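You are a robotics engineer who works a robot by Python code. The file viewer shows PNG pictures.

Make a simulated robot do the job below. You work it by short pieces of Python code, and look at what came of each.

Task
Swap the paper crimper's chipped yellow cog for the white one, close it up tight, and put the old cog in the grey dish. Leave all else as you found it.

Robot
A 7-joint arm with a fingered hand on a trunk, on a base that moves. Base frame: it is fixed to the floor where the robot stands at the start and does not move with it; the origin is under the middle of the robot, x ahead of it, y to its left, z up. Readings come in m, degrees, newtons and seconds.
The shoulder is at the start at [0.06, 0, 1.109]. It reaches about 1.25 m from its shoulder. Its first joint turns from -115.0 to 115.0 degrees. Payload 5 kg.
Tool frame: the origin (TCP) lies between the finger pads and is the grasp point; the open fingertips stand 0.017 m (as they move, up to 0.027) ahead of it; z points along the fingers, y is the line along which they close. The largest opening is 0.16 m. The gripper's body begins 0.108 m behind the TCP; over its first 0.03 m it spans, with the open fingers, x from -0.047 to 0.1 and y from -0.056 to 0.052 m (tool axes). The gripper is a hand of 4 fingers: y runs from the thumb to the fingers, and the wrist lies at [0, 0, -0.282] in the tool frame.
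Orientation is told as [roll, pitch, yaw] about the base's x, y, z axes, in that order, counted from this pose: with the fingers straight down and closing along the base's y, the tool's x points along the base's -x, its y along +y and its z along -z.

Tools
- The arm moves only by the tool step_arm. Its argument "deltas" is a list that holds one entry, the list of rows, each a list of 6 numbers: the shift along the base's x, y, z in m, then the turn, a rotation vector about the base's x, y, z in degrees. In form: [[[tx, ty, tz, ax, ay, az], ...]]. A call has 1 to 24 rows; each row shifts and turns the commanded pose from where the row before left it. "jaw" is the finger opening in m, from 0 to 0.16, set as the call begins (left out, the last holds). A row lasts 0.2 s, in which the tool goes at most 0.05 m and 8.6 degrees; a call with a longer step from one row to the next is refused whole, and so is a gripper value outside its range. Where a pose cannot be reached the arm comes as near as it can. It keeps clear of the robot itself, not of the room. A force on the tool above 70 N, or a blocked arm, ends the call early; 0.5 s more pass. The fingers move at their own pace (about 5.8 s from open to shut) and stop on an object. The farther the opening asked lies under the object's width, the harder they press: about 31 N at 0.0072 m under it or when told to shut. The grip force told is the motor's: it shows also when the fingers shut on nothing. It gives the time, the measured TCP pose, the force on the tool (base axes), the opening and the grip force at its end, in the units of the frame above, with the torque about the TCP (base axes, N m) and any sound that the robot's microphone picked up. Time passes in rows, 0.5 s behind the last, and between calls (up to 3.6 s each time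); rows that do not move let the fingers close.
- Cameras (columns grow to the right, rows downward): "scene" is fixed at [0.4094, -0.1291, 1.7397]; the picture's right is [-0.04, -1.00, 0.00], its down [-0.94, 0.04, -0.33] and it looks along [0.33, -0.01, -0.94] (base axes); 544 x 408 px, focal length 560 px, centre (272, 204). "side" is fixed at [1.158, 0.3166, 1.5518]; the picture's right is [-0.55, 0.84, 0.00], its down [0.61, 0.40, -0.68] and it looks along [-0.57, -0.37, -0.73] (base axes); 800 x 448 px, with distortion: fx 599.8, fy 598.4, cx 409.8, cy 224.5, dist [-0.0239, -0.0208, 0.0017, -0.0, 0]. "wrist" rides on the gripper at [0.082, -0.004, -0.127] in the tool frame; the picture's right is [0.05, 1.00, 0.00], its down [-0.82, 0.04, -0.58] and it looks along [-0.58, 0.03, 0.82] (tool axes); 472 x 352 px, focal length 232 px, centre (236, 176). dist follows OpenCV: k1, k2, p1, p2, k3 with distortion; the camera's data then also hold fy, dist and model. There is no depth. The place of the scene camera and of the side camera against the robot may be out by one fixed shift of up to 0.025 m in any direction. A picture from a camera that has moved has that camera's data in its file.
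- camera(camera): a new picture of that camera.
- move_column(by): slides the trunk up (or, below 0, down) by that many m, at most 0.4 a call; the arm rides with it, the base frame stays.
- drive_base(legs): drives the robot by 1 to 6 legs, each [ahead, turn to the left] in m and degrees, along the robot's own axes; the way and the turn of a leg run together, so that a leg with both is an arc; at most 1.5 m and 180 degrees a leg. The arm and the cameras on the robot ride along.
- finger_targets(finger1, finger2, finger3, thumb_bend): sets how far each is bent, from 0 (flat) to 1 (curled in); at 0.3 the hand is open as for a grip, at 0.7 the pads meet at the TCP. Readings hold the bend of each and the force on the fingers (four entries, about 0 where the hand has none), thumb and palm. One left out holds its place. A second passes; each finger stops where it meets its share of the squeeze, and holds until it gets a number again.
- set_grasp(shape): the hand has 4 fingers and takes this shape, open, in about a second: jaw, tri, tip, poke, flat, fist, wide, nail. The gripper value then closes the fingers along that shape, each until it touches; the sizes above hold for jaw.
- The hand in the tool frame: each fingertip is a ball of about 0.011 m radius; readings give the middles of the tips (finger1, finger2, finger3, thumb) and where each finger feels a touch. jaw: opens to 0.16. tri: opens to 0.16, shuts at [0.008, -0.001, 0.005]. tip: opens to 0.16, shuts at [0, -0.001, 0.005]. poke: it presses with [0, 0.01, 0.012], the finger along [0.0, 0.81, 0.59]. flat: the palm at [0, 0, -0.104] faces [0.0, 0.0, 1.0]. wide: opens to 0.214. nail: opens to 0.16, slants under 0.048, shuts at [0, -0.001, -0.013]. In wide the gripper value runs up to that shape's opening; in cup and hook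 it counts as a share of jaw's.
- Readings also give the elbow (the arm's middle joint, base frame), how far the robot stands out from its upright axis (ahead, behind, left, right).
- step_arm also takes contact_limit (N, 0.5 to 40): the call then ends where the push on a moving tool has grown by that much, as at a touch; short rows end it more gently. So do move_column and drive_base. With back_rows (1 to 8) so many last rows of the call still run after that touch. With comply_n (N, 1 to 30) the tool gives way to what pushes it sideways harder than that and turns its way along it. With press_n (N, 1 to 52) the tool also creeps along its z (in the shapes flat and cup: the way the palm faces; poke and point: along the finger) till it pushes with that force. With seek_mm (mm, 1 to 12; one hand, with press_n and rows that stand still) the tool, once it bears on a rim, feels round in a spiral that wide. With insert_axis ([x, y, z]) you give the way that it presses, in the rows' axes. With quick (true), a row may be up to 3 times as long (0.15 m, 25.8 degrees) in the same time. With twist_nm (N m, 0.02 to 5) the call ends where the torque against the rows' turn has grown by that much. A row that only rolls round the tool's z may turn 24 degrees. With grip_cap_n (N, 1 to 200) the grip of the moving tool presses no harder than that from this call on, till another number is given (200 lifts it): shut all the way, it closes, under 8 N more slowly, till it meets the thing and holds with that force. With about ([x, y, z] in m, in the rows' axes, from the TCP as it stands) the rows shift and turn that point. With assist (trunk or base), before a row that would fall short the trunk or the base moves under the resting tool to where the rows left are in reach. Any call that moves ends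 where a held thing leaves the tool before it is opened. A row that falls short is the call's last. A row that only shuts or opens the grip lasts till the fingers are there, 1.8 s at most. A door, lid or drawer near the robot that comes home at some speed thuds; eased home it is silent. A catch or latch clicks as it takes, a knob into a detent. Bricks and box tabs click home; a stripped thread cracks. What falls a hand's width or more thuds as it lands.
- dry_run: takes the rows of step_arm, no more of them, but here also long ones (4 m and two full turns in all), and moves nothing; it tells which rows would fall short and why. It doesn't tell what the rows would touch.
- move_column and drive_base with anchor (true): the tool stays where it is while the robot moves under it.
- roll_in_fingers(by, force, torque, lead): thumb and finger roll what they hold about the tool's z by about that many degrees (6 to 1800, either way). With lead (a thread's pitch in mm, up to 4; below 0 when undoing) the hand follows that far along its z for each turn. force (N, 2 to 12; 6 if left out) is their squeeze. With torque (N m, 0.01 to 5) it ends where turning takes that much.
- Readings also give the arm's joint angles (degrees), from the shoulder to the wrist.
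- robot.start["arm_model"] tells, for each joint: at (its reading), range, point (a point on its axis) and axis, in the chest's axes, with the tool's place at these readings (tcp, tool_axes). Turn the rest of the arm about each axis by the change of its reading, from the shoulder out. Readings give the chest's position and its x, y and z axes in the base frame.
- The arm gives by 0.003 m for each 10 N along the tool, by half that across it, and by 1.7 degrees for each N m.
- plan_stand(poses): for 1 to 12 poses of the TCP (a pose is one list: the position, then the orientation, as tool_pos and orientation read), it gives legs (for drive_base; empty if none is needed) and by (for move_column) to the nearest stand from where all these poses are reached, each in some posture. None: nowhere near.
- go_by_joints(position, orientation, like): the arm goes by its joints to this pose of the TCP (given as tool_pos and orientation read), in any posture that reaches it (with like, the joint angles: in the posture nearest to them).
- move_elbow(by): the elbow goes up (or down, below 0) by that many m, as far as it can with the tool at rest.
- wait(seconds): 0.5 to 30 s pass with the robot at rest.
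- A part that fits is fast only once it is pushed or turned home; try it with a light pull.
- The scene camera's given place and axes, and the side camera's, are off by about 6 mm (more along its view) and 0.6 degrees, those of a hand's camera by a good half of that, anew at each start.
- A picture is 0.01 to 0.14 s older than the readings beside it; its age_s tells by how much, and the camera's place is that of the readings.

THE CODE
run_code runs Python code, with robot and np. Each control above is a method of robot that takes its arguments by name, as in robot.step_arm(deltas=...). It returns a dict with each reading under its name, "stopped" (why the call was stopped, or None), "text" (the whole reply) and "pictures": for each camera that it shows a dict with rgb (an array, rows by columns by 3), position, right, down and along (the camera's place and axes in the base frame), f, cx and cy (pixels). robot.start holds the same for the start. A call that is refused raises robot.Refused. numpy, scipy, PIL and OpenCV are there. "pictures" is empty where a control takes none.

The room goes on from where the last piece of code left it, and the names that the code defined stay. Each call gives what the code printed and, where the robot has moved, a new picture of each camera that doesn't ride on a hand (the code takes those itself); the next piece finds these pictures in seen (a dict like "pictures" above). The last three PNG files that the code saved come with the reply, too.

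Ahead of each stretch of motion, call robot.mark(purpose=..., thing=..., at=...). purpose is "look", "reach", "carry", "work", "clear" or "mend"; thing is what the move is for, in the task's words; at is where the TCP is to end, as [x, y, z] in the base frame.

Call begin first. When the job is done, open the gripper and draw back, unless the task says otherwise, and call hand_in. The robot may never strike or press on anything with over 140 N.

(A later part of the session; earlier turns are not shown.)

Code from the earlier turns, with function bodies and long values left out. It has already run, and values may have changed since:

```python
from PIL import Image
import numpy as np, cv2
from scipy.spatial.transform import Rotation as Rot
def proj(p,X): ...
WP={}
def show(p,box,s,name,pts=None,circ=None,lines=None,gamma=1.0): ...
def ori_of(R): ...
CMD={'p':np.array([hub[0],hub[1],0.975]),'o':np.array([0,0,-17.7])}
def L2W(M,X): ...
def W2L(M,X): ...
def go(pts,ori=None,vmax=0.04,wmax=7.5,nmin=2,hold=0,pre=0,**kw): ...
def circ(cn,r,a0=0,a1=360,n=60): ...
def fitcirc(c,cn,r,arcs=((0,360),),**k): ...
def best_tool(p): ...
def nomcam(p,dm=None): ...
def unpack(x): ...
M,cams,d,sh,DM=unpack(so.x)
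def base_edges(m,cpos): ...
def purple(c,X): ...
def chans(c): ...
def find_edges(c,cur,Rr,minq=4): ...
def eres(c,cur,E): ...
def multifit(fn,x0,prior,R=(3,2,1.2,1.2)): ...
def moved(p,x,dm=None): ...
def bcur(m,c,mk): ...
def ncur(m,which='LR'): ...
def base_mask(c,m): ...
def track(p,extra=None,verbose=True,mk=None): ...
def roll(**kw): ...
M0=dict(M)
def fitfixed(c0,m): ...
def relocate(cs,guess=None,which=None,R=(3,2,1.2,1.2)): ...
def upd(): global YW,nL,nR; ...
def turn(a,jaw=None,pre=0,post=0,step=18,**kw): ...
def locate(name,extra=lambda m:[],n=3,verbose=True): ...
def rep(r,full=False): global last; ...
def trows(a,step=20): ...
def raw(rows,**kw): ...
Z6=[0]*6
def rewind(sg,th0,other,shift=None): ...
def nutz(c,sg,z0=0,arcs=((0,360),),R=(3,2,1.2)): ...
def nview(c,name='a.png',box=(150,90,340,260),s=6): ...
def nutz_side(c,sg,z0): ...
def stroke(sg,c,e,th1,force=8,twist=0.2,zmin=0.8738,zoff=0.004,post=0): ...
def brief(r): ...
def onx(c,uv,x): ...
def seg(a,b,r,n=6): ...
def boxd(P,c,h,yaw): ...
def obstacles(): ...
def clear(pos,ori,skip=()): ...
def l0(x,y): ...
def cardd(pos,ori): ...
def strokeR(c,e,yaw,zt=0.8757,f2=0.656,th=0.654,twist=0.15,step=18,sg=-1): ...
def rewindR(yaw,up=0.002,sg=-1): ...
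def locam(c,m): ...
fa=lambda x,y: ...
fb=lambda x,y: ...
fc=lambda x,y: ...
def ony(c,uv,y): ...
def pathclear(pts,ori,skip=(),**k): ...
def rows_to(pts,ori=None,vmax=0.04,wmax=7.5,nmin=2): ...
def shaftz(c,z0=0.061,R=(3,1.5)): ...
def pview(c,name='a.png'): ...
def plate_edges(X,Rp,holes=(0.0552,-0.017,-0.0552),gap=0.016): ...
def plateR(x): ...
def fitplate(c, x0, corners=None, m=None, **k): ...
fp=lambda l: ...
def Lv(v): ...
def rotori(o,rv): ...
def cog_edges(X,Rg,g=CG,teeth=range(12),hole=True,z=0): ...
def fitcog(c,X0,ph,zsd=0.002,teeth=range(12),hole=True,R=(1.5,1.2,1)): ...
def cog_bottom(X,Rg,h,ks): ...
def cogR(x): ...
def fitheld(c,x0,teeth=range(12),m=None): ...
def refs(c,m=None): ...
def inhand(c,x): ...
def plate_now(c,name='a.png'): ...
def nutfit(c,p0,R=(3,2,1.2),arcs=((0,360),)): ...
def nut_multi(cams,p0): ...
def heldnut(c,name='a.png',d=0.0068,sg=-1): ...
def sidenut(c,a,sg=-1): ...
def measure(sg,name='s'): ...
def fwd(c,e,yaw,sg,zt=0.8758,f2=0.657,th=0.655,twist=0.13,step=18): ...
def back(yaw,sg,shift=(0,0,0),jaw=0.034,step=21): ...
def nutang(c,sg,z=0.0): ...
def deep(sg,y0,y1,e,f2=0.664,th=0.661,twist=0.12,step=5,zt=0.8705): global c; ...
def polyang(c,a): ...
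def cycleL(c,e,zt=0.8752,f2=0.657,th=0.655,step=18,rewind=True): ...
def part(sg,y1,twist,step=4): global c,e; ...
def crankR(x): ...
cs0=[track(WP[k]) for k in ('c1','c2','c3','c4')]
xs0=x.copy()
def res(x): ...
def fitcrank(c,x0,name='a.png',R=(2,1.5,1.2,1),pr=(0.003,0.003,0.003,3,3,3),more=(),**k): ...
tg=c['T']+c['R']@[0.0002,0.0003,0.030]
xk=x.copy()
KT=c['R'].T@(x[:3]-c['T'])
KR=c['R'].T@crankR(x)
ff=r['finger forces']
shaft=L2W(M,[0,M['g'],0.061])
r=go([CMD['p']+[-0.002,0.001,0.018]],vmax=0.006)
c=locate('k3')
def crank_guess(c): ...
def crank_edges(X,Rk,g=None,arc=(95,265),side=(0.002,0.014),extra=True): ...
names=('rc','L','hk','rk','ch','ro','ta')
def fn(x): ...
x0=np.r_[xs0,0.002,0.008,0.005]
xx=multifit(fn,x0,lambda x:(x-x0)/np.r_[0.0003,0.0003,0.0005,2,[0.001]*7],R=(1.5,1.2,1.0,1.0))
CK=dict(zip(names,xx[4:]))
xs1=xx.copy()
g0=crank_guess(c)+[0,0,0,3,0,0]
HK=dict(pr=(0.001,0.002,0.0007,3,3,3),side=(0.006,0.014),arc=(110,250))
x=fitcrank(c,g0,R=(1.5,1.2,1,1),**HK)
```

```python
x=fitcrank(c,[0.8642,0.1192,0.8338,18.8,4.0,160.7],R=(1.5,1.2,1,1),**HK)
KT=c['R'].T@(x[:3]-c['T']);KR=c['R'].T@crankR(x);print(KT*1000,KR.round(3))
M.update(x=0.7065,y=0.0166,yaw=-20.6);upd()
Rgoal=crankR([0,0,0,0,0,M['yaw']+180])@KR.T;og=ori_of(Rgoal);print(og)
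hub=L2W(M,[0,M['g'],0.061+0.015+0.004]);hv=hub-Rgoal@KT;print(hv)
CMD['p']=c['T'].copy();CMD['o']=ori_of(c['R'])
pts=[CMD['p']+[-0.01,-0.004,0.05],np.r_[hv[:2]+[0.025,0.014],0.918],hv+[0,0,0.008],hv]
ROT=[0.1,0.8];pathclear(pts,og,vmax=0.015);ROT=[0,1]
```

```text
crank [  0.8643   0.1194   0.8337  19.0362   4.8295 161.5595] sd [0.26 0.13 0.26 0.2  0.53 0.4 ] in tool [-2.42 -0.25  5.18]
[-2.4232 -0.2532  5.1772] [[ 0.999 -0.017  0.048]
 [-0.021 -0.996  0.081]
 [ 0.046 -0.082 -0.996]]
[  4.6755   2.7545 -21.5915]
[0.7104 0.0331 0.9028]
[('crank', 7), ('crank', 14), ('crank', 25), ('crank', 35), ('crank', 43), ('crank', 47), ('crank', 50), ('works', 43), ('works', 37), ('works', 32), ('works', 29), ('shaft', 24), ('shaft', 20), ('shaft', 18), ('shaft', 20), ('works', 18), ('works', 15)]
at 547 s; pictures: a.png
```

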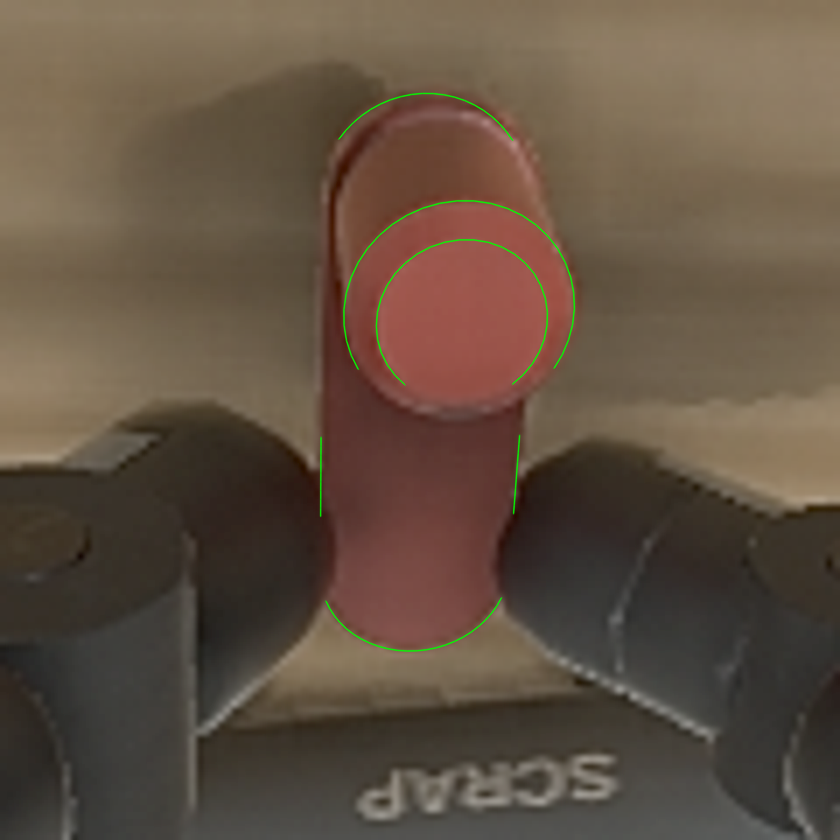

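```python
ROT=[0.1,0.8];r=go(pts,og,vmax=0.015);ROT=[0,1]
def crank_now(name,two=True):
    global c,KT,KR
    c=locate(name,lambda m:ncur(m,'R') if False else [])
    x=fitcrank(c,crank_guess(c),R=(1.5,1.2,1,1),**HK)
    KT=c['R'].T@(x[:3]-c['T']);KR=c['R'].T@crankR(x)
    t=W2L(M,x[:3])-[0,M['g'],0];b=W2L(M,x[:3]-crankR(x)[:,2]*0.015)-[0,M['g'],0]
    print('hub top',(t*1000).round(2),'bottom',(b*1000).round(2))
    s=c['fx'][1];u=proj(s,x[:3]).astype(int);w=45
    show(s,(u[0]-w,u[1]-w,u[0]+w,u[1]+w),9,'b.png',gamma=0.8,lines=[circ(np.array([0,0,-0.015]),0.0089)@crankR(x).T+x[:3],circ(L2W(M,[0,M['g'],0.061]),0.0035)])
    return x,t,b
x,t,b=crank_now('k4')
```

```text
time_s: 550.5 | tool_pos: [0.7094, 0.0327, 0.9009] | orientation: [4.4, 2.6, -21.8] | contact_force: [0.7, 0.9, 0.4] | ft_torque: [-0.03, -0.03, 0.02] | gripper_width: 0.0132 | grip_force: 4.5 | finger forces: [0.1, 4.5, 0.0, 0.0, 4.5, 0.0] | fingertips: [[0.0296, 0.0987, 0.0018], [-0.0004, 0.0167, 0.0062], [-0.0301, 0.0982, 0.0021], [0.0003, -0.02, 0.0042]] | touch: [-, [-0.0013, 0.0092, 0.0054], -, [-0.0003, -0.0093, 0.0051]]
  cmd [0.7104 0.0331 0.9028] [  4.6755   2.7545 -21.5915] cam [0.7093 0.0334 0.9027] [  4.35   2.51 -21.76]
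crimper [  0.7065   0.0164 -20.6051] moved [ 0.  -0.2 -0. ] tool [0.7089 0.0325 0.9013] [  4.4   2.6 -21.8] true-cmd [-1.5 -0.6 -1.4] true-read [-0.5 -0.2  0.4] cost 11
crank [  0.7113   0.0315   0.8949   0.8098  -1.3591 157.3949] sd [0.2  0.11 0.35 0.22 0.44 0.39] in tool [-2.85 -0.51  6.32]
hub top [-0.89 -1.06 77.41] bottom [-0.67 -0.71 62.42]
at 550 s; pictures: scene, side, a.png, b.png
```

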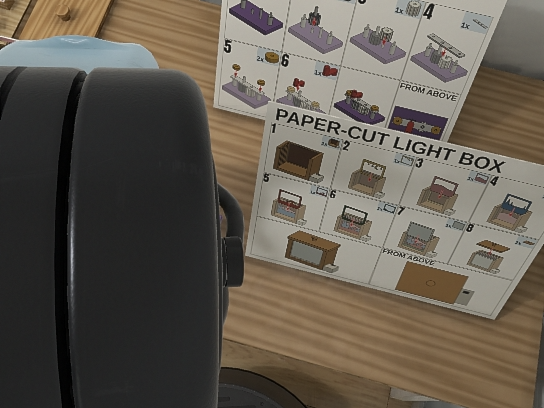

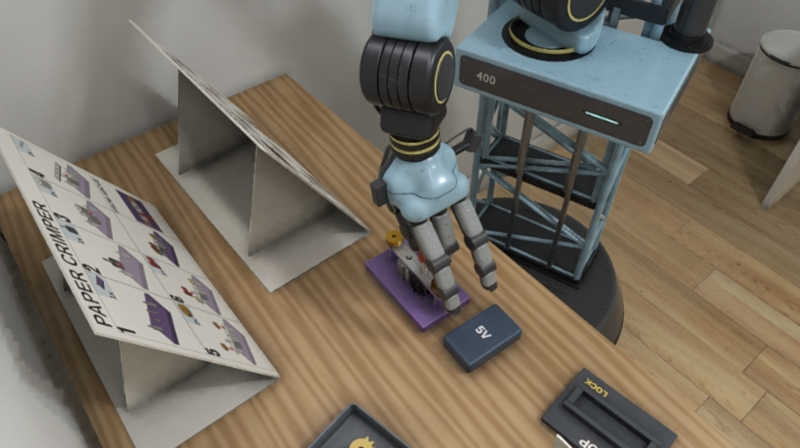

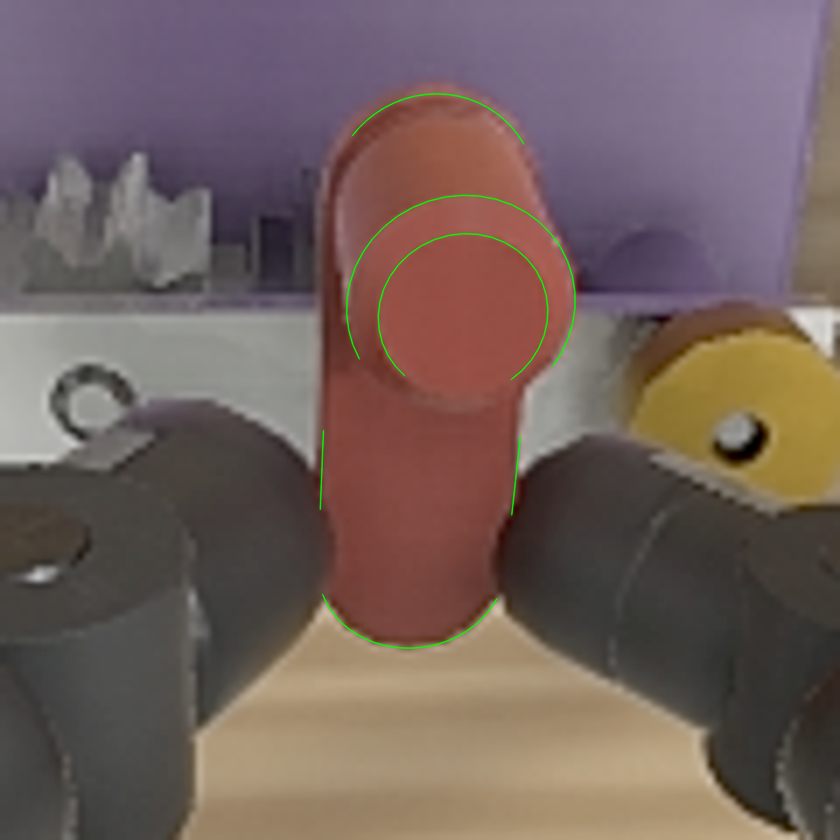

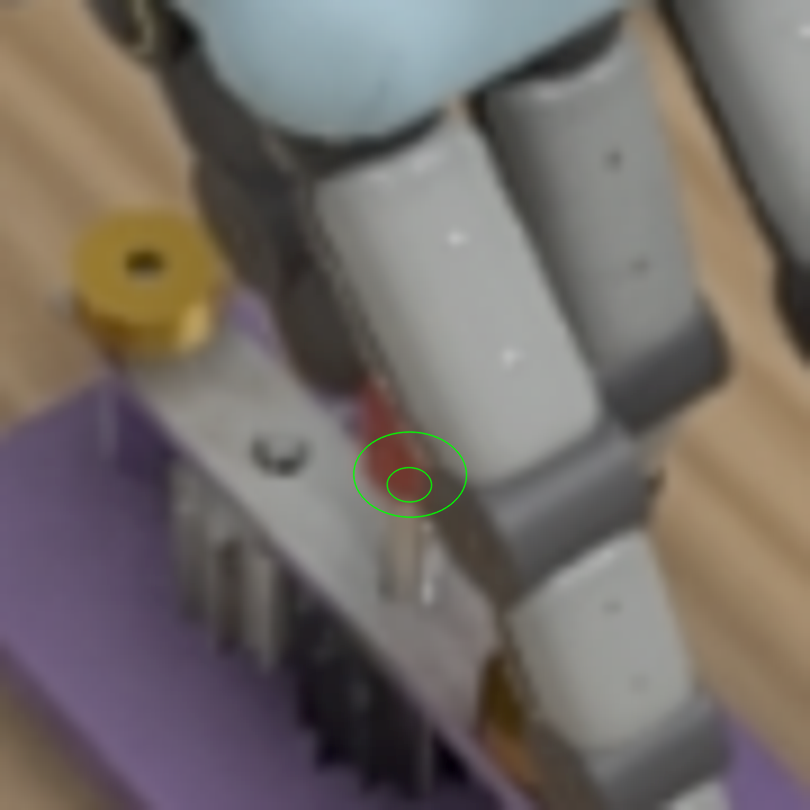

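```python
ims=[np.array(Image.fromarray(WP[k]['rgb']).crop((210,90,280,190)).resize((700,1000),Image.BICUBIC)) for k in ('k3','k4')]
im=(255*(np.hstack(ims)/255.)**0.7).astype(np.uint8)
for y in range(50,1000,100): cv2.line(im,(0,y),(1400,y),(0,255,0),1)
Image.fromarray(im).save('c.png')
cs_=track(WP['s']);cl=locam(cs_,M);print('shaft',fitcirc(cl,np.array([0,0.0169,0.061]),0.0035,R=(1.5,1.0)))
KT=np.array([-2.4232,-0.2532,5.1772])/1000;KR=np.array([[0.999,-0.017,0.048],[-0.021,-0.996,0.081],[0.046,-0.082,-0.996]]);KR=Rot.from_matrix(KR).as_matrix()
g0=crank_guess(c);print(g0,(W2L(M,g0[:3]-crankR(g0)[:,2]*0.015)-[0,M['g'],0])*1000)
x=fitcrank(c,g0+[0,0,0,0.7,0,0],R=(1.2,1,1),pr=(0.001,0.001,0.0002,2,2,2),side=(0.006,0.014),arc=(110,250));print((W2L(M,x[:3]-crankR(x)[:,2]*0.015)-[0,M['g'],0])*1000)
```

```text
[29, 14, 40, 26] tool [0.7261 0.0675 0.8679] [   0.16   -0.14 -101.1 ] true-cmd [-1.3  0.1 -0.2] true-read [-1.3  0.1 -0.2] sd [0.14 0.23 0.29] cost 7.5
shaft (array([0.0003, 0.0167, 0.061 ]), np.float64(0.0035739948940581275))
[  0.711    0.0318   0.8961   0.176    0.2862 159.2154] [-1.2214 -0.9624 63.589 ]
crank [  0.7106   0.0319   0.896    0.2177   0.8535 159.349 ] sd [0.14 0.12 0.18 0.2  0.48 0.44] in tool [-2.03 -0.31  5.25]
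[-1.605  -1.1518 63.5355]
at 550 s; pictures: c.png, a.png
```

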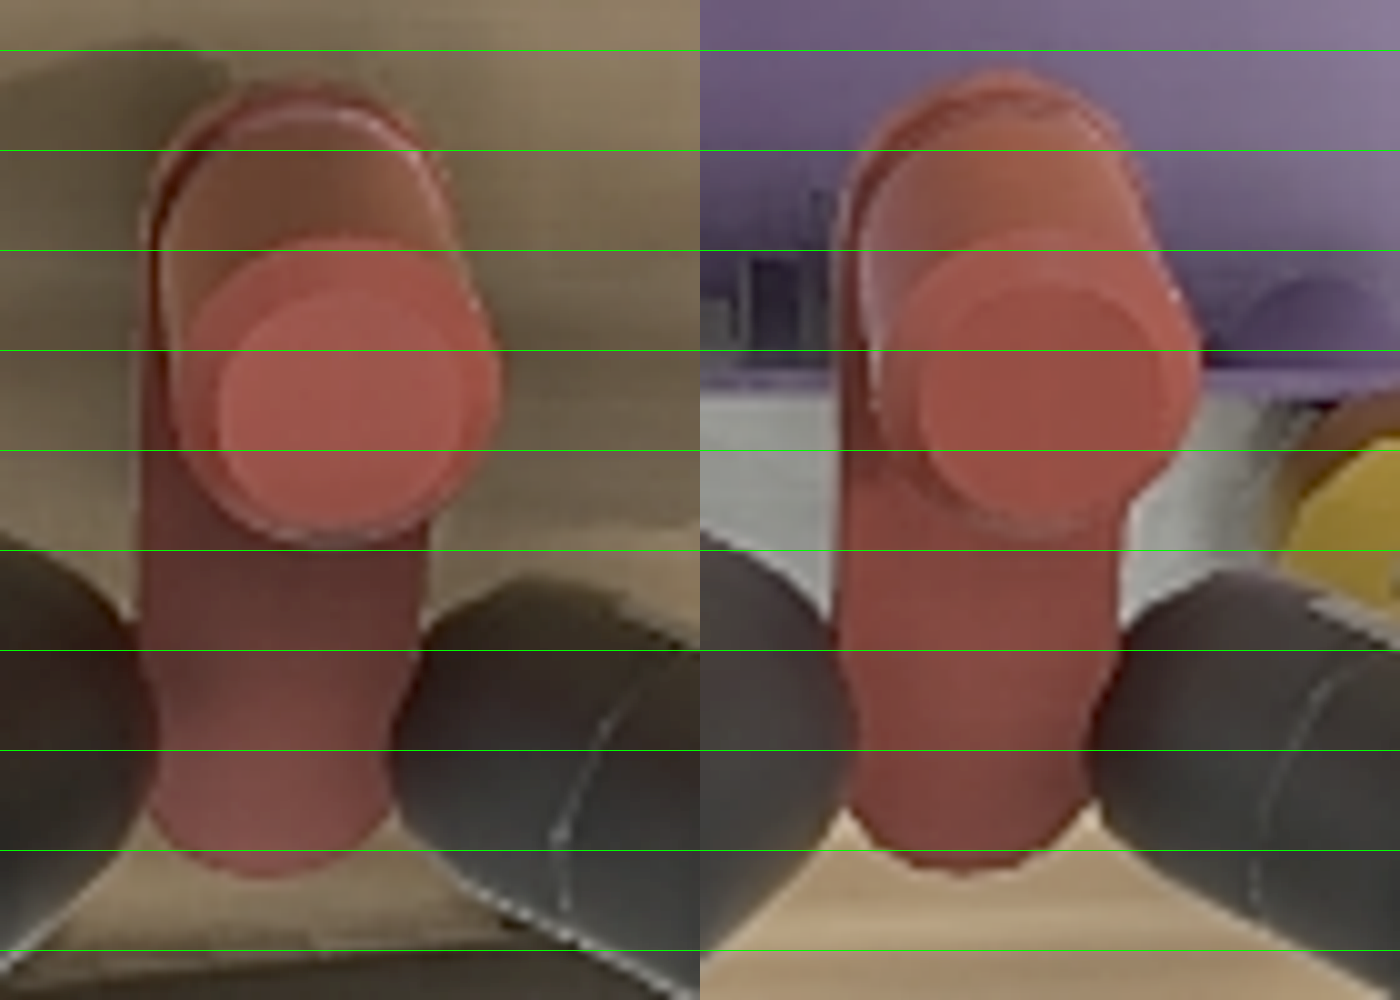

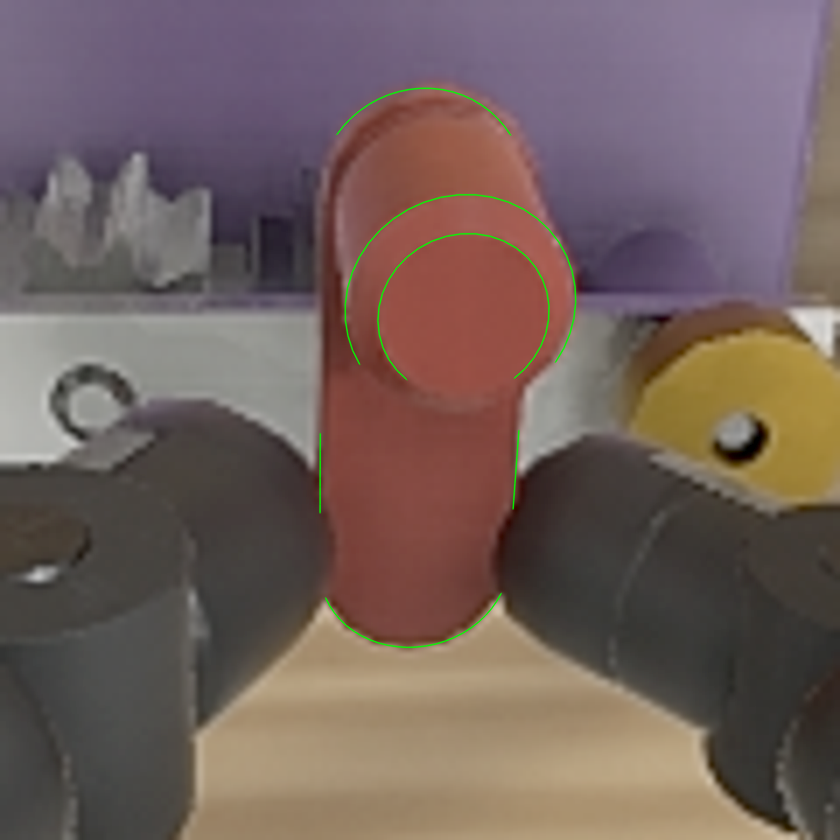

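```python
KT=c['R'].T@(x[:3]-c['T'])+[-0.0002,0,0.0003];KR=c['R'].T@crankR(x)
HK=dict(pr=(0.001,0.001,0.0003,3,3,3),side=(0.006,0.014),arc=(110,250))
CMD['p']=c['T'].copy();CMD['o']=ori_of(c['R'])
r=raw([list(Lv([0.0008,0.0003,-0.0008]))+[0,0,0],[0,0,-0.0008,0,0,0]],contact_limit=2.5)
x,t,b=crank_now('k5')
```

```text
time_s: 551.1 | tool_pos: [0.7098, 0.0326, 0.899] | orientation: [4.3, 2.6, -21.6] | contact_force: [0.6, 0.5, 0.4] | ft_torque: [0.03, -0.01, 0.01] | gripper_width: 0.0132 | grip_force: 5.2 | finger forces: [0.0, 4.5, 0.0, 0.0, 4.5, 0.0] | fingertips: [[0.0296, 0.0987, 0.0018], [-0.0004, 0.0167, 0.0062], [-0.0301, 0.0982, 0.0021], [0.0003, -0.02, 0.0042]] | touch: [-, [-0.0004, 0.0095, 0.0062], -, [0.0003, -0.0089, 0.0053]]
crimper [  0.7064   0.0164 -20.5223] moved [-0.1 -0.   0.1] tool [0.7101 0.0327 0.9002] [  4.3   2.6 -21.6] true-cmd [0.4 0.2 0.4] true-read [0.3 0.1 1.2] cost 11
crank [  0.7119   0.0321   0.8946   0.2445   1.0033 159.5466] sd [0.16 0.13 0.24 0.21 0.47 0.44] in tool [-2.19 -0.28  5.53]
hub top [-0.31 -0.26 77.08] bottom [-0.25 -0.52 62.08]
at 551 s; pictures: scene, side, a.png, b.png
```

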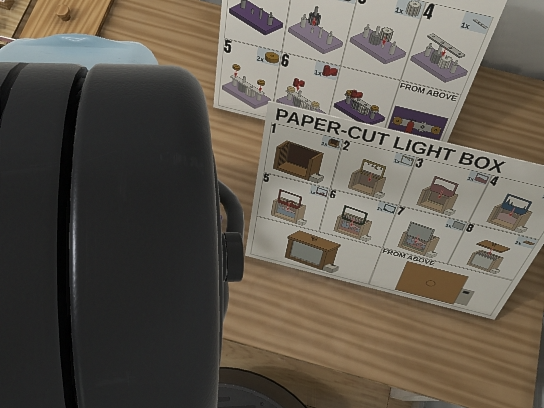

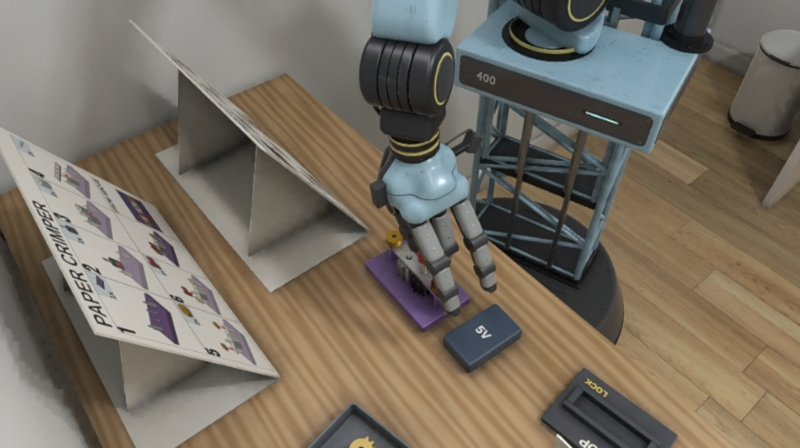

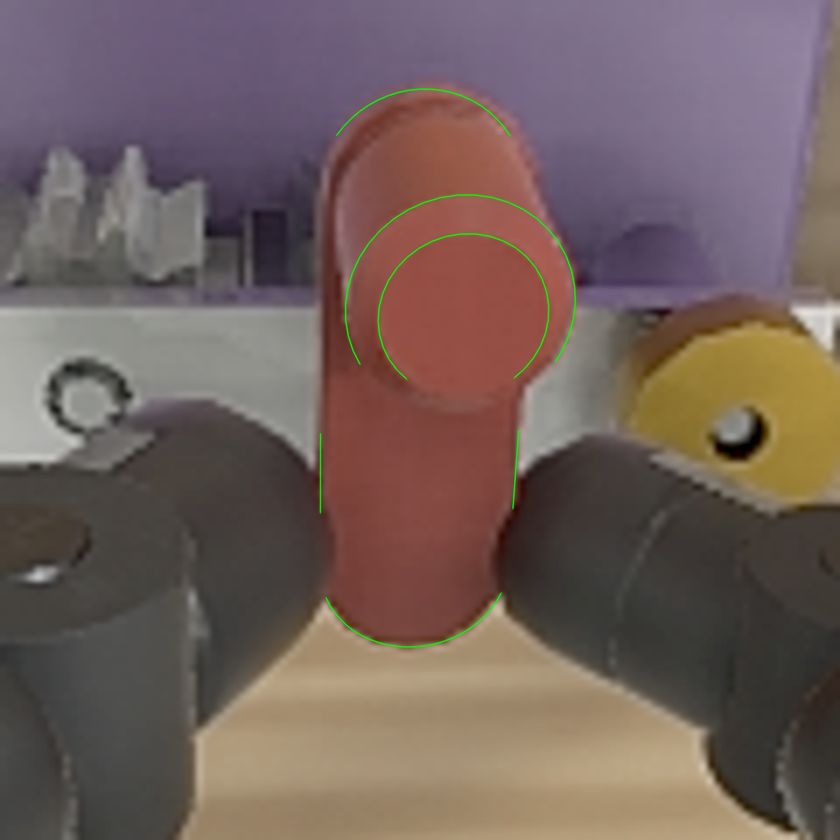

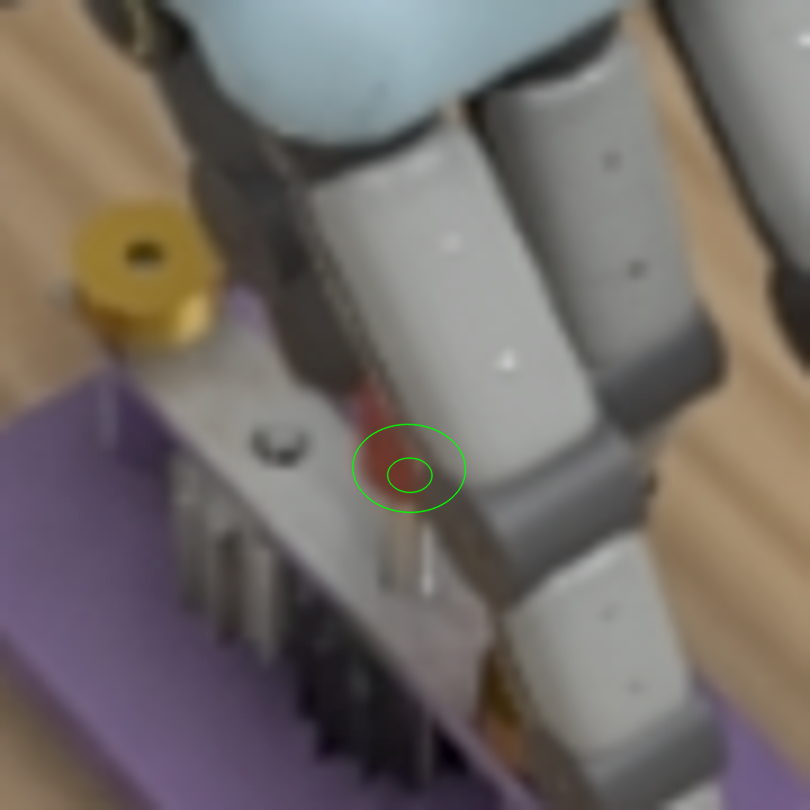

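```python
CMD['p']=c['T'].copy()
r=raw([list(Lv([0.0003,0.0002,-0.0005]))+[0,0,0]]+[[0,0,-0.001,0,0,0]]*11,contact_limit=3)
x,t,b=crank_now('k6')
```

```text
time_s: 553.7 | tool_pos: [0.7117, 0.0325, 0.8901] | orientation: [4.3, 2.7, -21.8] | contact_force: [0.4, -0.3, 0.5] | ft_torque: [0.02, -0.02, 0.01] | gripper_width: 0.0132 | grip_force: 5.3 | finger forces: [0.0, 4.6, 0.0, 0.0, 4.6, 0.0] | fingertips: [[0.0296, 0.0987, 0.0018], [-0.0004, 0.0167, 0.0062], [-0.0301, 0.0982, 0.0021], [0.0003, -0.02, 0.0042]] | touch: [-, [-0.0008, 0.0089, 0.006], -, [-0.0003, -0.0089, 0.0041]]
crimper [  0.7067   0.0162 -20.4901] moved [ 0.3 -0.2  0. ] tool [0.7112 0.0326 0.8893] [  4.3   2.7 -21.8] true-cmd [ 0.8 -0.1  0.7] true-read [-0.5  0.1 -0.8] cost 8
crank [  0.7132   0.0321   0.8837   1.3799   1.0167 159.4623] sd [0.15 0.12 0.24 0.21 0.44 0.39] in tool [-2.28 -0.2   5.56]
hub top [ 0.52  0.26 66.22] bottom [ 0.88 -0.01 51.23]
at 554 s; pictures: scene, side, a.png, b.png
```

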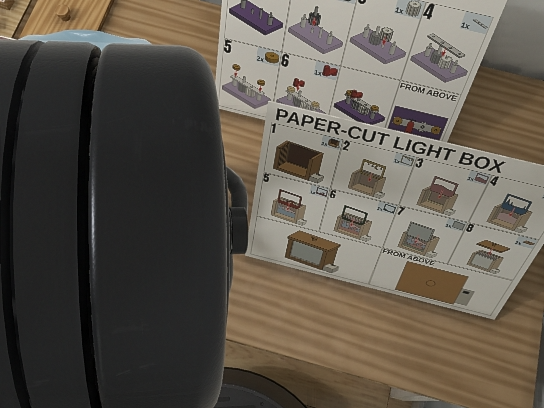

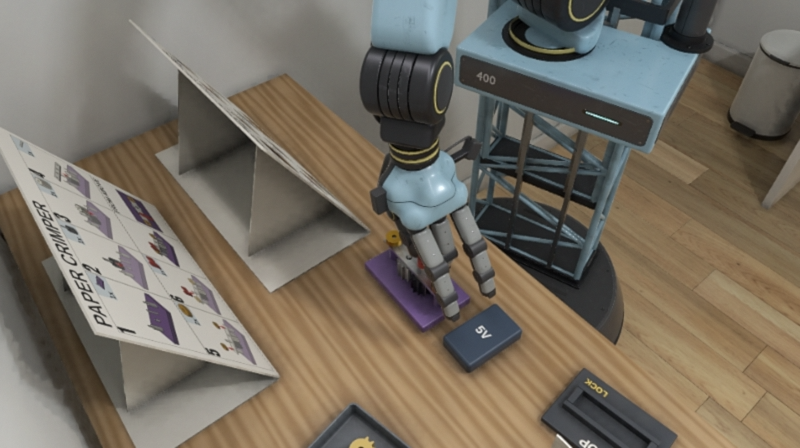

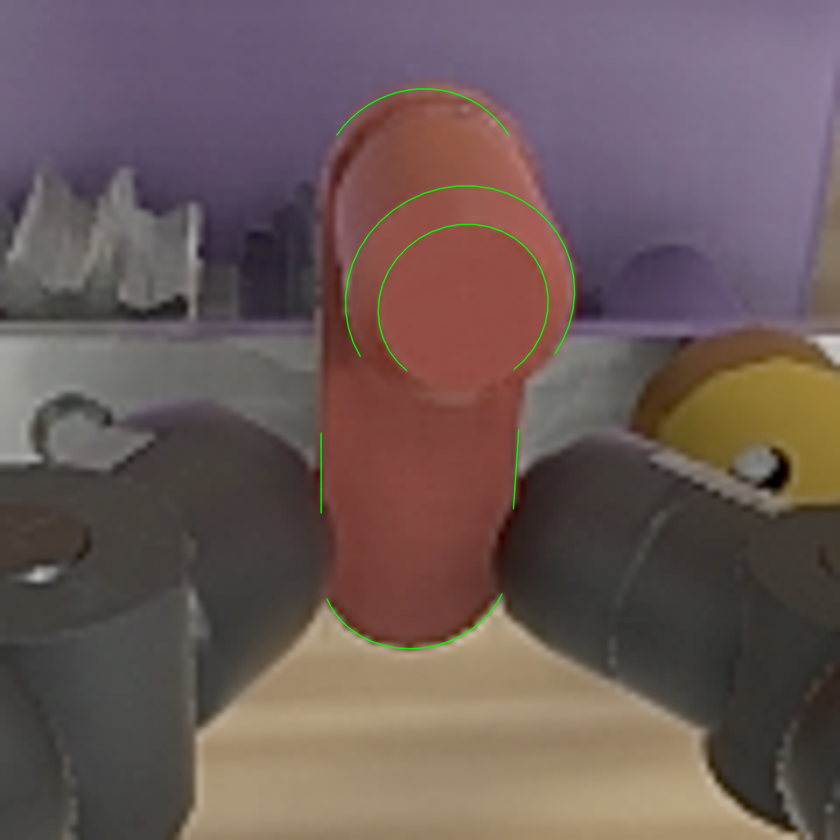

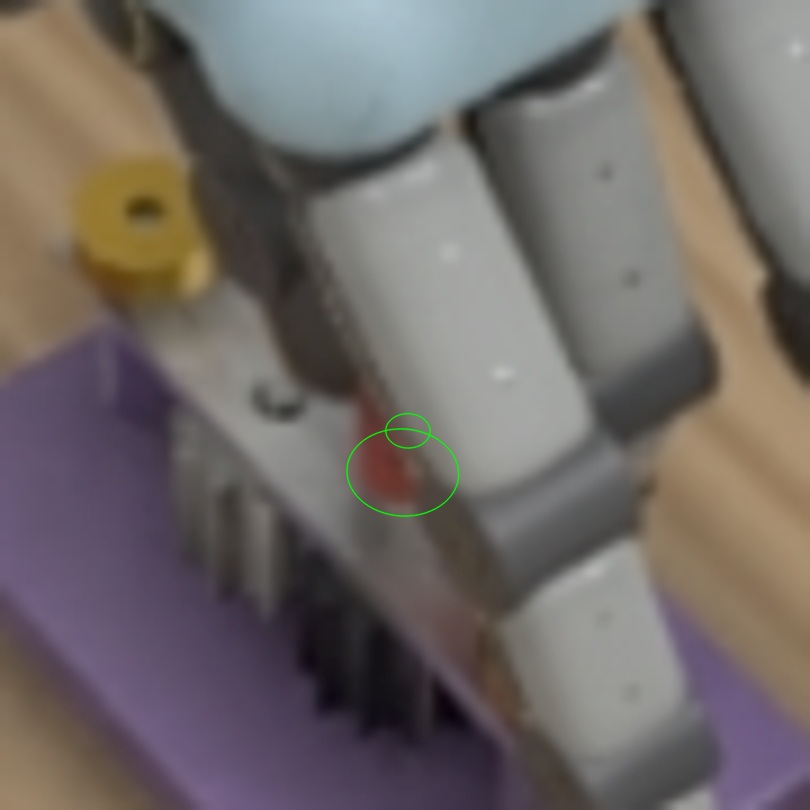

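```python
CMD['p']=c['T'].copy()
robot.mark(purpose='work',thing='red crank',at=[float(c['T'][0]),float(c['T'][1]),0.888])
r=raw([Z6,Z6],jaw=0.0,grip_cap_n=20)
r=raw([list(Lv([-0.0002,0,-0.0007]))+[0,0,0]]+[[0,0,-0.0007,0,0,0]]*7,contact_limit=15)
HK['pr']=(0.001,0.001,0.002,3,3,3)
x,t,b=crank_now('k7')
```

```text
time_s: 554.3 | tool_pos: [0.7117, 0.0325, 0.8902] | orientation: [4.3, 2.7, -21.8] | contact_force: [0.1, -0.2, 0.0] | mean force: [-0.09, 0.28, -0.25] | ft_torque: [0.0, 0.0, 0.01] | gripper_width: 0.0132 | grip_force: 9.5 | finger forces: [0.0, 8.3, 0.1, 0.0, 8.2, 0.1] | fingertips: [[0.0306, 0.097, 0.0039], [-0.0004, 0.0167, 0.0062], [-0.0301, 0.097, 0.004], [-0.0001, -0.019, 0.0042]] | touch: [-, [0.0008, 0.0087, 0.0057], -, [-0.0003, -0.009, 0.0052]]
time_s: 556.2 | tool_pos: [0.7108, 0.0314, 0.8853] | orientation: [4.4, 2.5, -21.8] | contact_force: [0.3, -0.7, 9.3] | ft_torque: [0.01, -0.01, -0.03] | gripper_width: 0.0142 | grip_force: 20.1 | finger forces: [0.0, 20.6, 0.0, 0.0, 20.9, 0.0] | fingertips: [[0.0306, 0.0942, 0.0038], [0.0003, 0.0157, 0.0066], [-0.0299, 0.0946, 0.0041], [0.001, -0.0182, 0.0029]] | touch: [-, [-0.0002, 0.009, 0.0049], -, [0.0002, -0.009, 0.0041]] | heard: snap
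crimper [  0.7066   0.0164 -20.5018] moved [-0.1  0.2 -0. ] tool [0.7113 0.0325 0.8858] [  4.4   2.5 -21.8] true-cmd [ 0.2 -0.2  2.1] true-read [0.5 1.1 0.5] cost 7
crank [  0.7133   0.032    0.8827   0.1094   0.8325 158.9118] sd [0.19 0.13 0.35 0.19 0.44 0.42] in tool [-2.17  0.08  3.05]
hub top [ 0.82  0.02 65.23] bottom [ 0.84 -0.2  50.24]
at 556 s; pictures: scene, side, a.png, b.png
```

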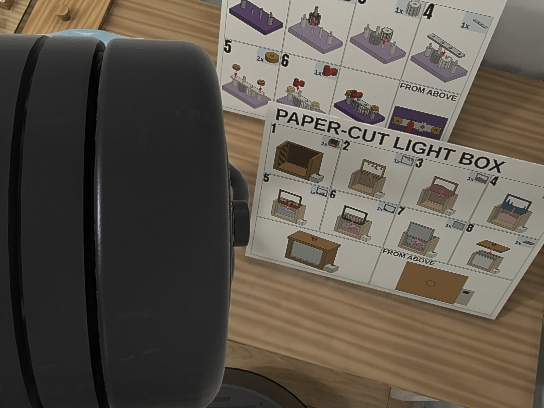

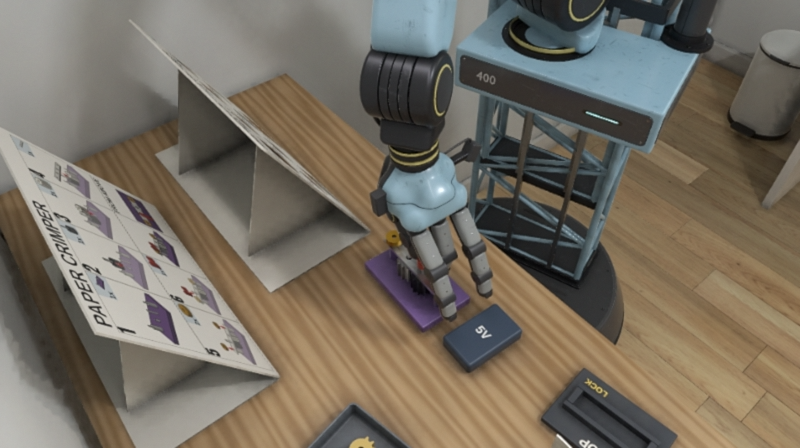

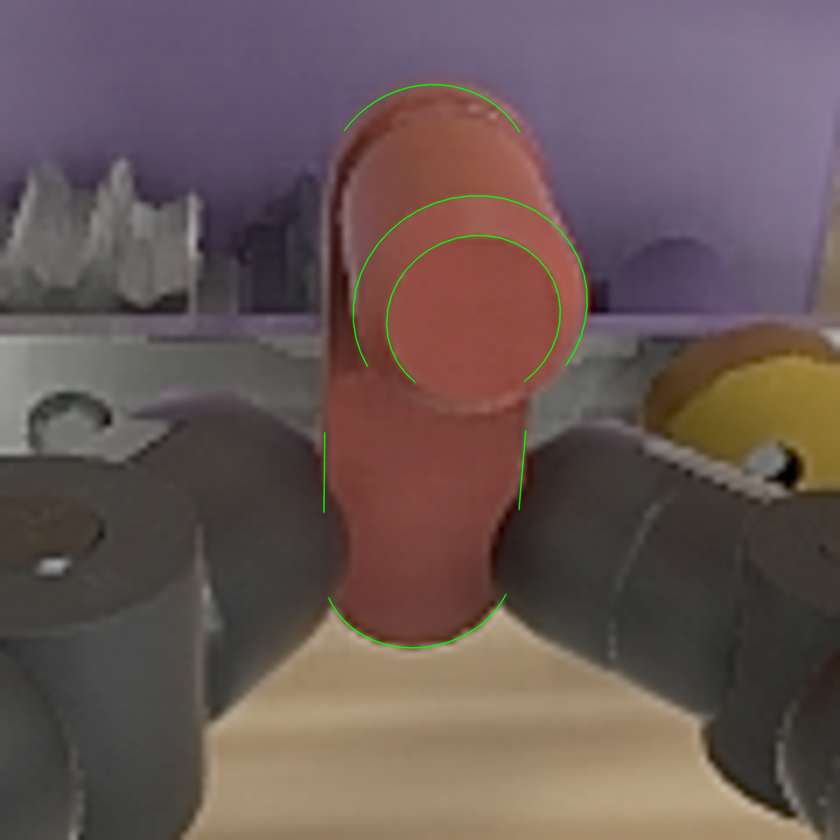

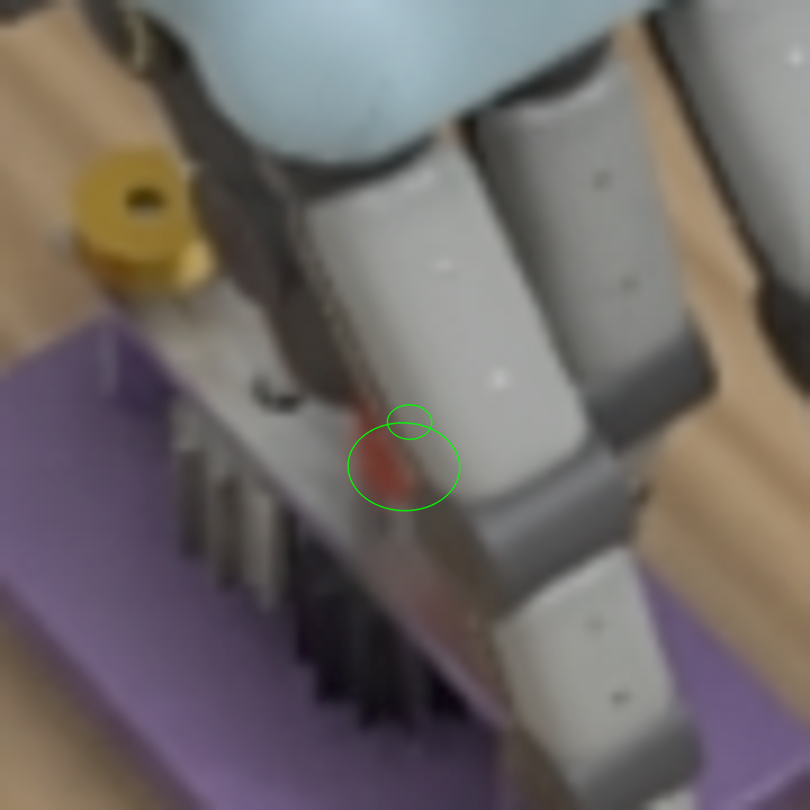

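```python
CMD['p']=c['T'].copy()
r=raw([[0,0,0.0012,0,0,0]]*3+[Z6,Z6])
for k in range(3):
    if r['mean force'][2]<-1.5 or 'heard' in r['text']: break
    r=raw([[0,0,0.0004,0,0,0]]*3+[Z6,Z6],contact_limit=2.0)
    if r['stopped']: break
x,t,b=crank_now('k8')
```

```text
time_s: 557.3 | tool_pos: [0.7104, 0.0329, 0.8874] | orientation: [4.3, 2.6, -21.8] | contact_force: [2.3, -0.3, 1.1] | mean force: [2.1, -0.3, 1.15] | ft_torque: [0.0, -0.03, -0.02] | gripper_width: 0.0138 | grip_force: 19.3 | finger forces: [0.1, 19.0, 0.0, 0.0, 18.7, 0.0] | fingertips: [[0.0306, 0.0942, 0.0038], [0.0003, 0.0157, 0.0066], [-0.0299, 0.0946, 0.0041], [0.001, -0.0182, 0.0029]] | touch: [-, [0.0005, 0.0083, 0.0054], -, [0.0004, -0.0091, 0.0045]]
time_s: 558.4 | tool_pos: [0.7106, 0.0328, 0.8875] | orientation: [4.3, 2.6, -21.8] | contact_force: [1.1, -0.8, -0.3] | ft_torque: [0.0, -0.05, 0.02] | gripper_width: 0.0137 | grip_force: 19.8 | finger forces: [0.1, 19.0, 0.0, 0.0, 18.9, 0.0] | fingertips: [[0.0306, 0.0942, 0.0038], [0.0003, 0.0157, 0.0066], [-0.0299, 0.0946, 0.0041], [-0.0003, -0.0187, 0.0031]] | touch: [-, [-0.0003, 0.0089, 0.0048], -, [0.0004, -0.0088, 0.0039]] | stopped in row 3: the force on the tool changed by as much as was asked; the commanded pose now lies on the row's line, as far along as the tool got
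crimper [  0.7067   0.0162 -20.56  ] moved [ 0.1 -0.3 -0.1] tool [0.7108 0.0326 0.8871] [  4.3   2.5 -21.8] true-cmd [ 0.2 -0.2 -0.4] true-read [ 0.2 -0.2 -0.4] cost 9
crank [  0.7136   0.0317   0.8817   1.6782  -0.9444 157.2364] sd [0.22 0.13 0.38 0.22 0.47 0.44] in tool [-3.17 -0.24  5.21]
hub top [ 1.05  0.03 64.23] bottom [ 1.5   0.26 49.24]
at 558 s; pictures: scene, side, a.png, b.png
```

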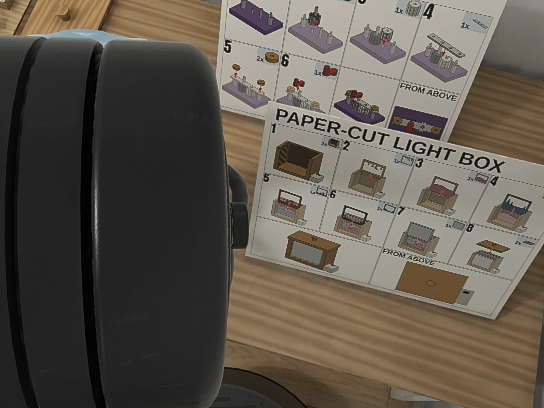

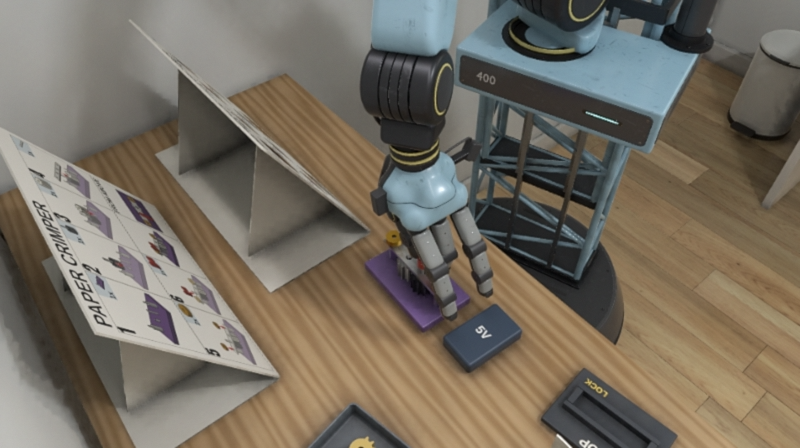

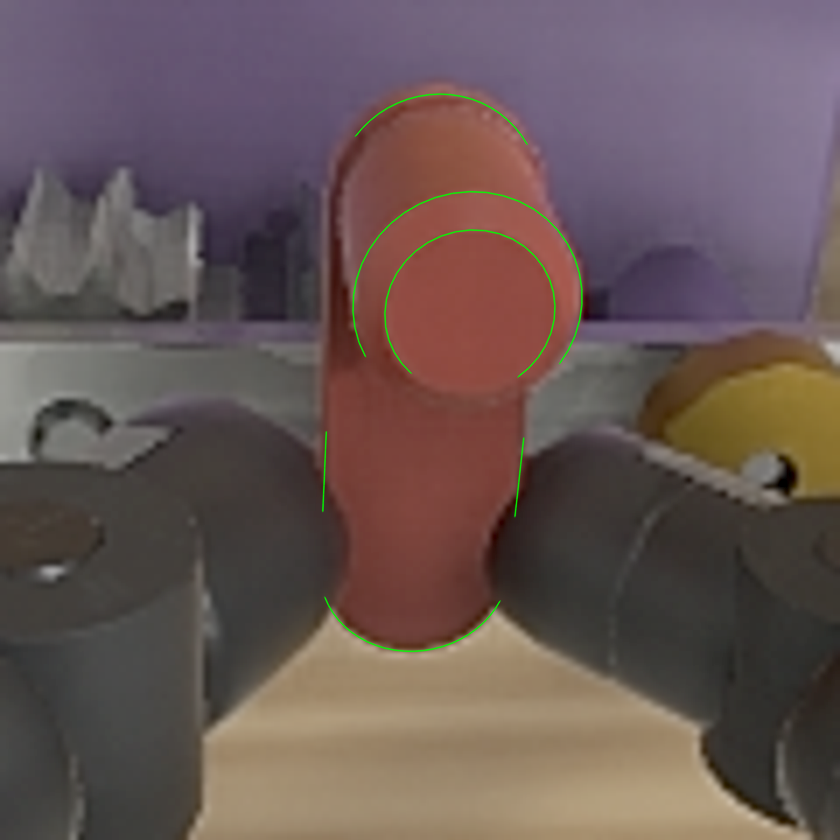

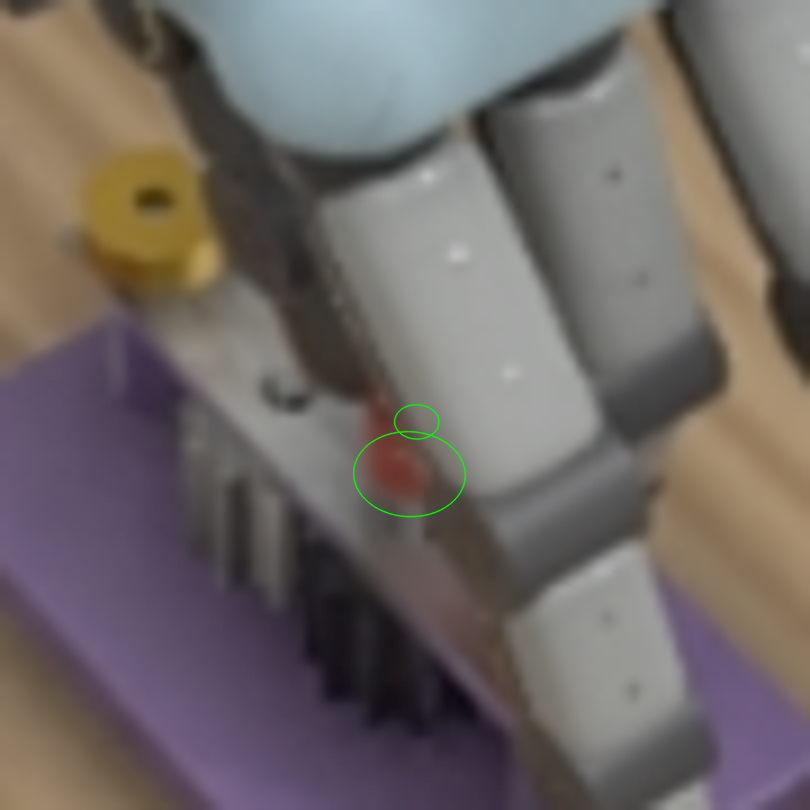

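```python
r=raw([[0,0,0.0003,0,0,0]]*8+[Z6,Z6],contact_limit=2.2)
print(r.get('mean force'))
```

```text
time_s: 560.9 | tool_pos: [0.7118, 0.033, 0.889] | orientation: [4.2, 2.6, -21.8] | contact_force: [1.0, 0.3, -0.9] | mean force: [0.41, -0.69, -2.21] | ft_torque: [0.0, 0.0, 0.03] | gripper_width: 0.0133 | grip_force: 11.6 | finger forces: [0.0, 10.3, 0.1, 0.0, 10.5, 0.0] | fingertips: [[0.0297, 0.0942, 0.0052], [0.0003, 0.0157, 0.0066], [-0.0296, 0.095, 0.004], [0.0, -0.0203, 0.0046]] | touch: [-, [0.0, 0.0081, 0.005], -, [-0.0004, -0.0102, 0.0047]] | stopped in row 10: the force on the tool changed by as much as was asked; the commanded pose now lies on the row's line, as far along as the tool got
[0.41, -0.69, -2.21]
at 561 s; pictures: scene, side
```

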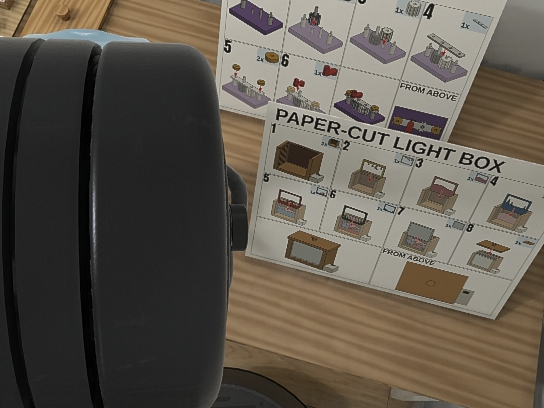

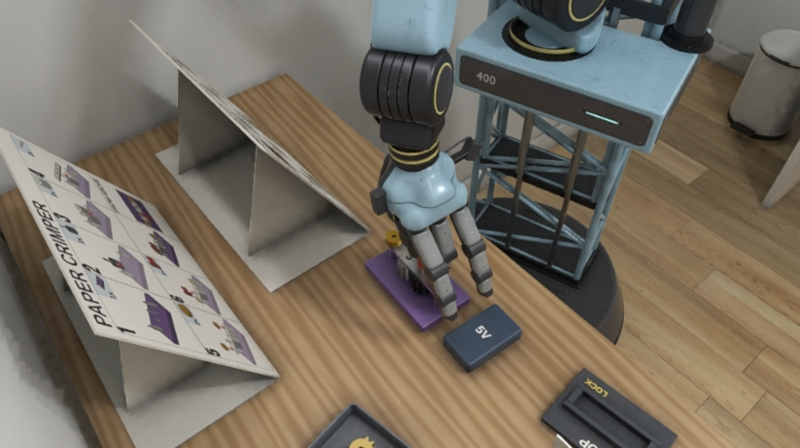

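```python
CMD['o']=np.array([4.3,2.6,-21.8])
robot.mark(purpose='clear',thing='paper crimper',at=[0.66,0.26,1.03])
r=go([CMD['p']+[0,0,0.05]],[0,0,-20],vmax=0.02,pre=2,jaw=0.034)
c=locate('f1',n=5)
x=fitcrank(c,np.r_[L2W(M,[0,M['g'],0.0655]),0,0,159],name='b.png',R=(2,1.5,1.2,1),pr=(0.0005,0.0005,0.002,1,1,3))
print('hub top',(W2L(M,x[:3])-[0,M['g'],0])*1000,' at start',(W2L(dict(M,x=M0['x'],y=M0['y'],yaw=M0['yaw']),xs1[:3])-[0,M['g'],0])*1000)
print('nuts',nutz(c,1,0)*1000,nutz(c,-1,0)*1000);nutang(c,1);nutang(c,-1)
ims=[np.array(Image.fromarray(WP[k]['rgb']).crop((110,50,330,190)).resize((1320,840),Image.BICUBIC)) for k in ('c2','f1')]
Image.fromarray((255*(np.vstack(ims)/255.)**0.8).astype(np.uint8)).save('a.png')
```

```text
time_s: 563.7 | tool_pos: [0.7099, 0.0347, 0.9396] | orientation: [0.0, -0.1, -19.8] | contact_force: [0.3, 0.3, -0.1] | ft_torque: [0.02, 0.0, 0.01] | gripper_width: 0.0339 | grip_force: 0.2 | finger forces: [0.1, 0.1, 0.0, 0.0, 0.0, 0.1] | fingertips: [[0.03, 0.1248, -0.0147], [0.0001, 0.0267, 0.0061], [-0.0296, 0.1237, -0.0151], [0.0, -0.0295, 0.0041]]
  cmd [0.7118 0.033  0.939 ] [  0.   0. -20.] cam [0.7098 0.0356 0.94  ] [ -0.03  -0.14 -19.81]
crimper [  0.7065   0.0166 -20.5747] moved [-0.2  0.4 -0. ] tool [0.7094 0.0343 0.9392] [ -0.   -0.1 -19.8] true-cmd [-2.4  1.3  0.2] true-read [-0.5 -0.4 -0.4] cost 21
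crank [  0.7129   0.0322   0.8834  -0.1608  -0.5745 157.8432] sd [0.27 0.15 0.65 0.31 0.59 0.5 ] in tool [-3.91 -0.82 55.8 ]
hub top [ 0.558  -0.1091 65.9486]  at start [ 0.3961 -0.1929 65.6478]
nuts [-0.3933  0.1176] [0.6233 0.3501]
   nut angle (mod 30) 29.5 amp 0.14 tool -19.8
   nut angle (mod 30) 12.0 amp 0.13 tool -19.8
at 564 s; pictures: scene, side, b.png, a.png
```

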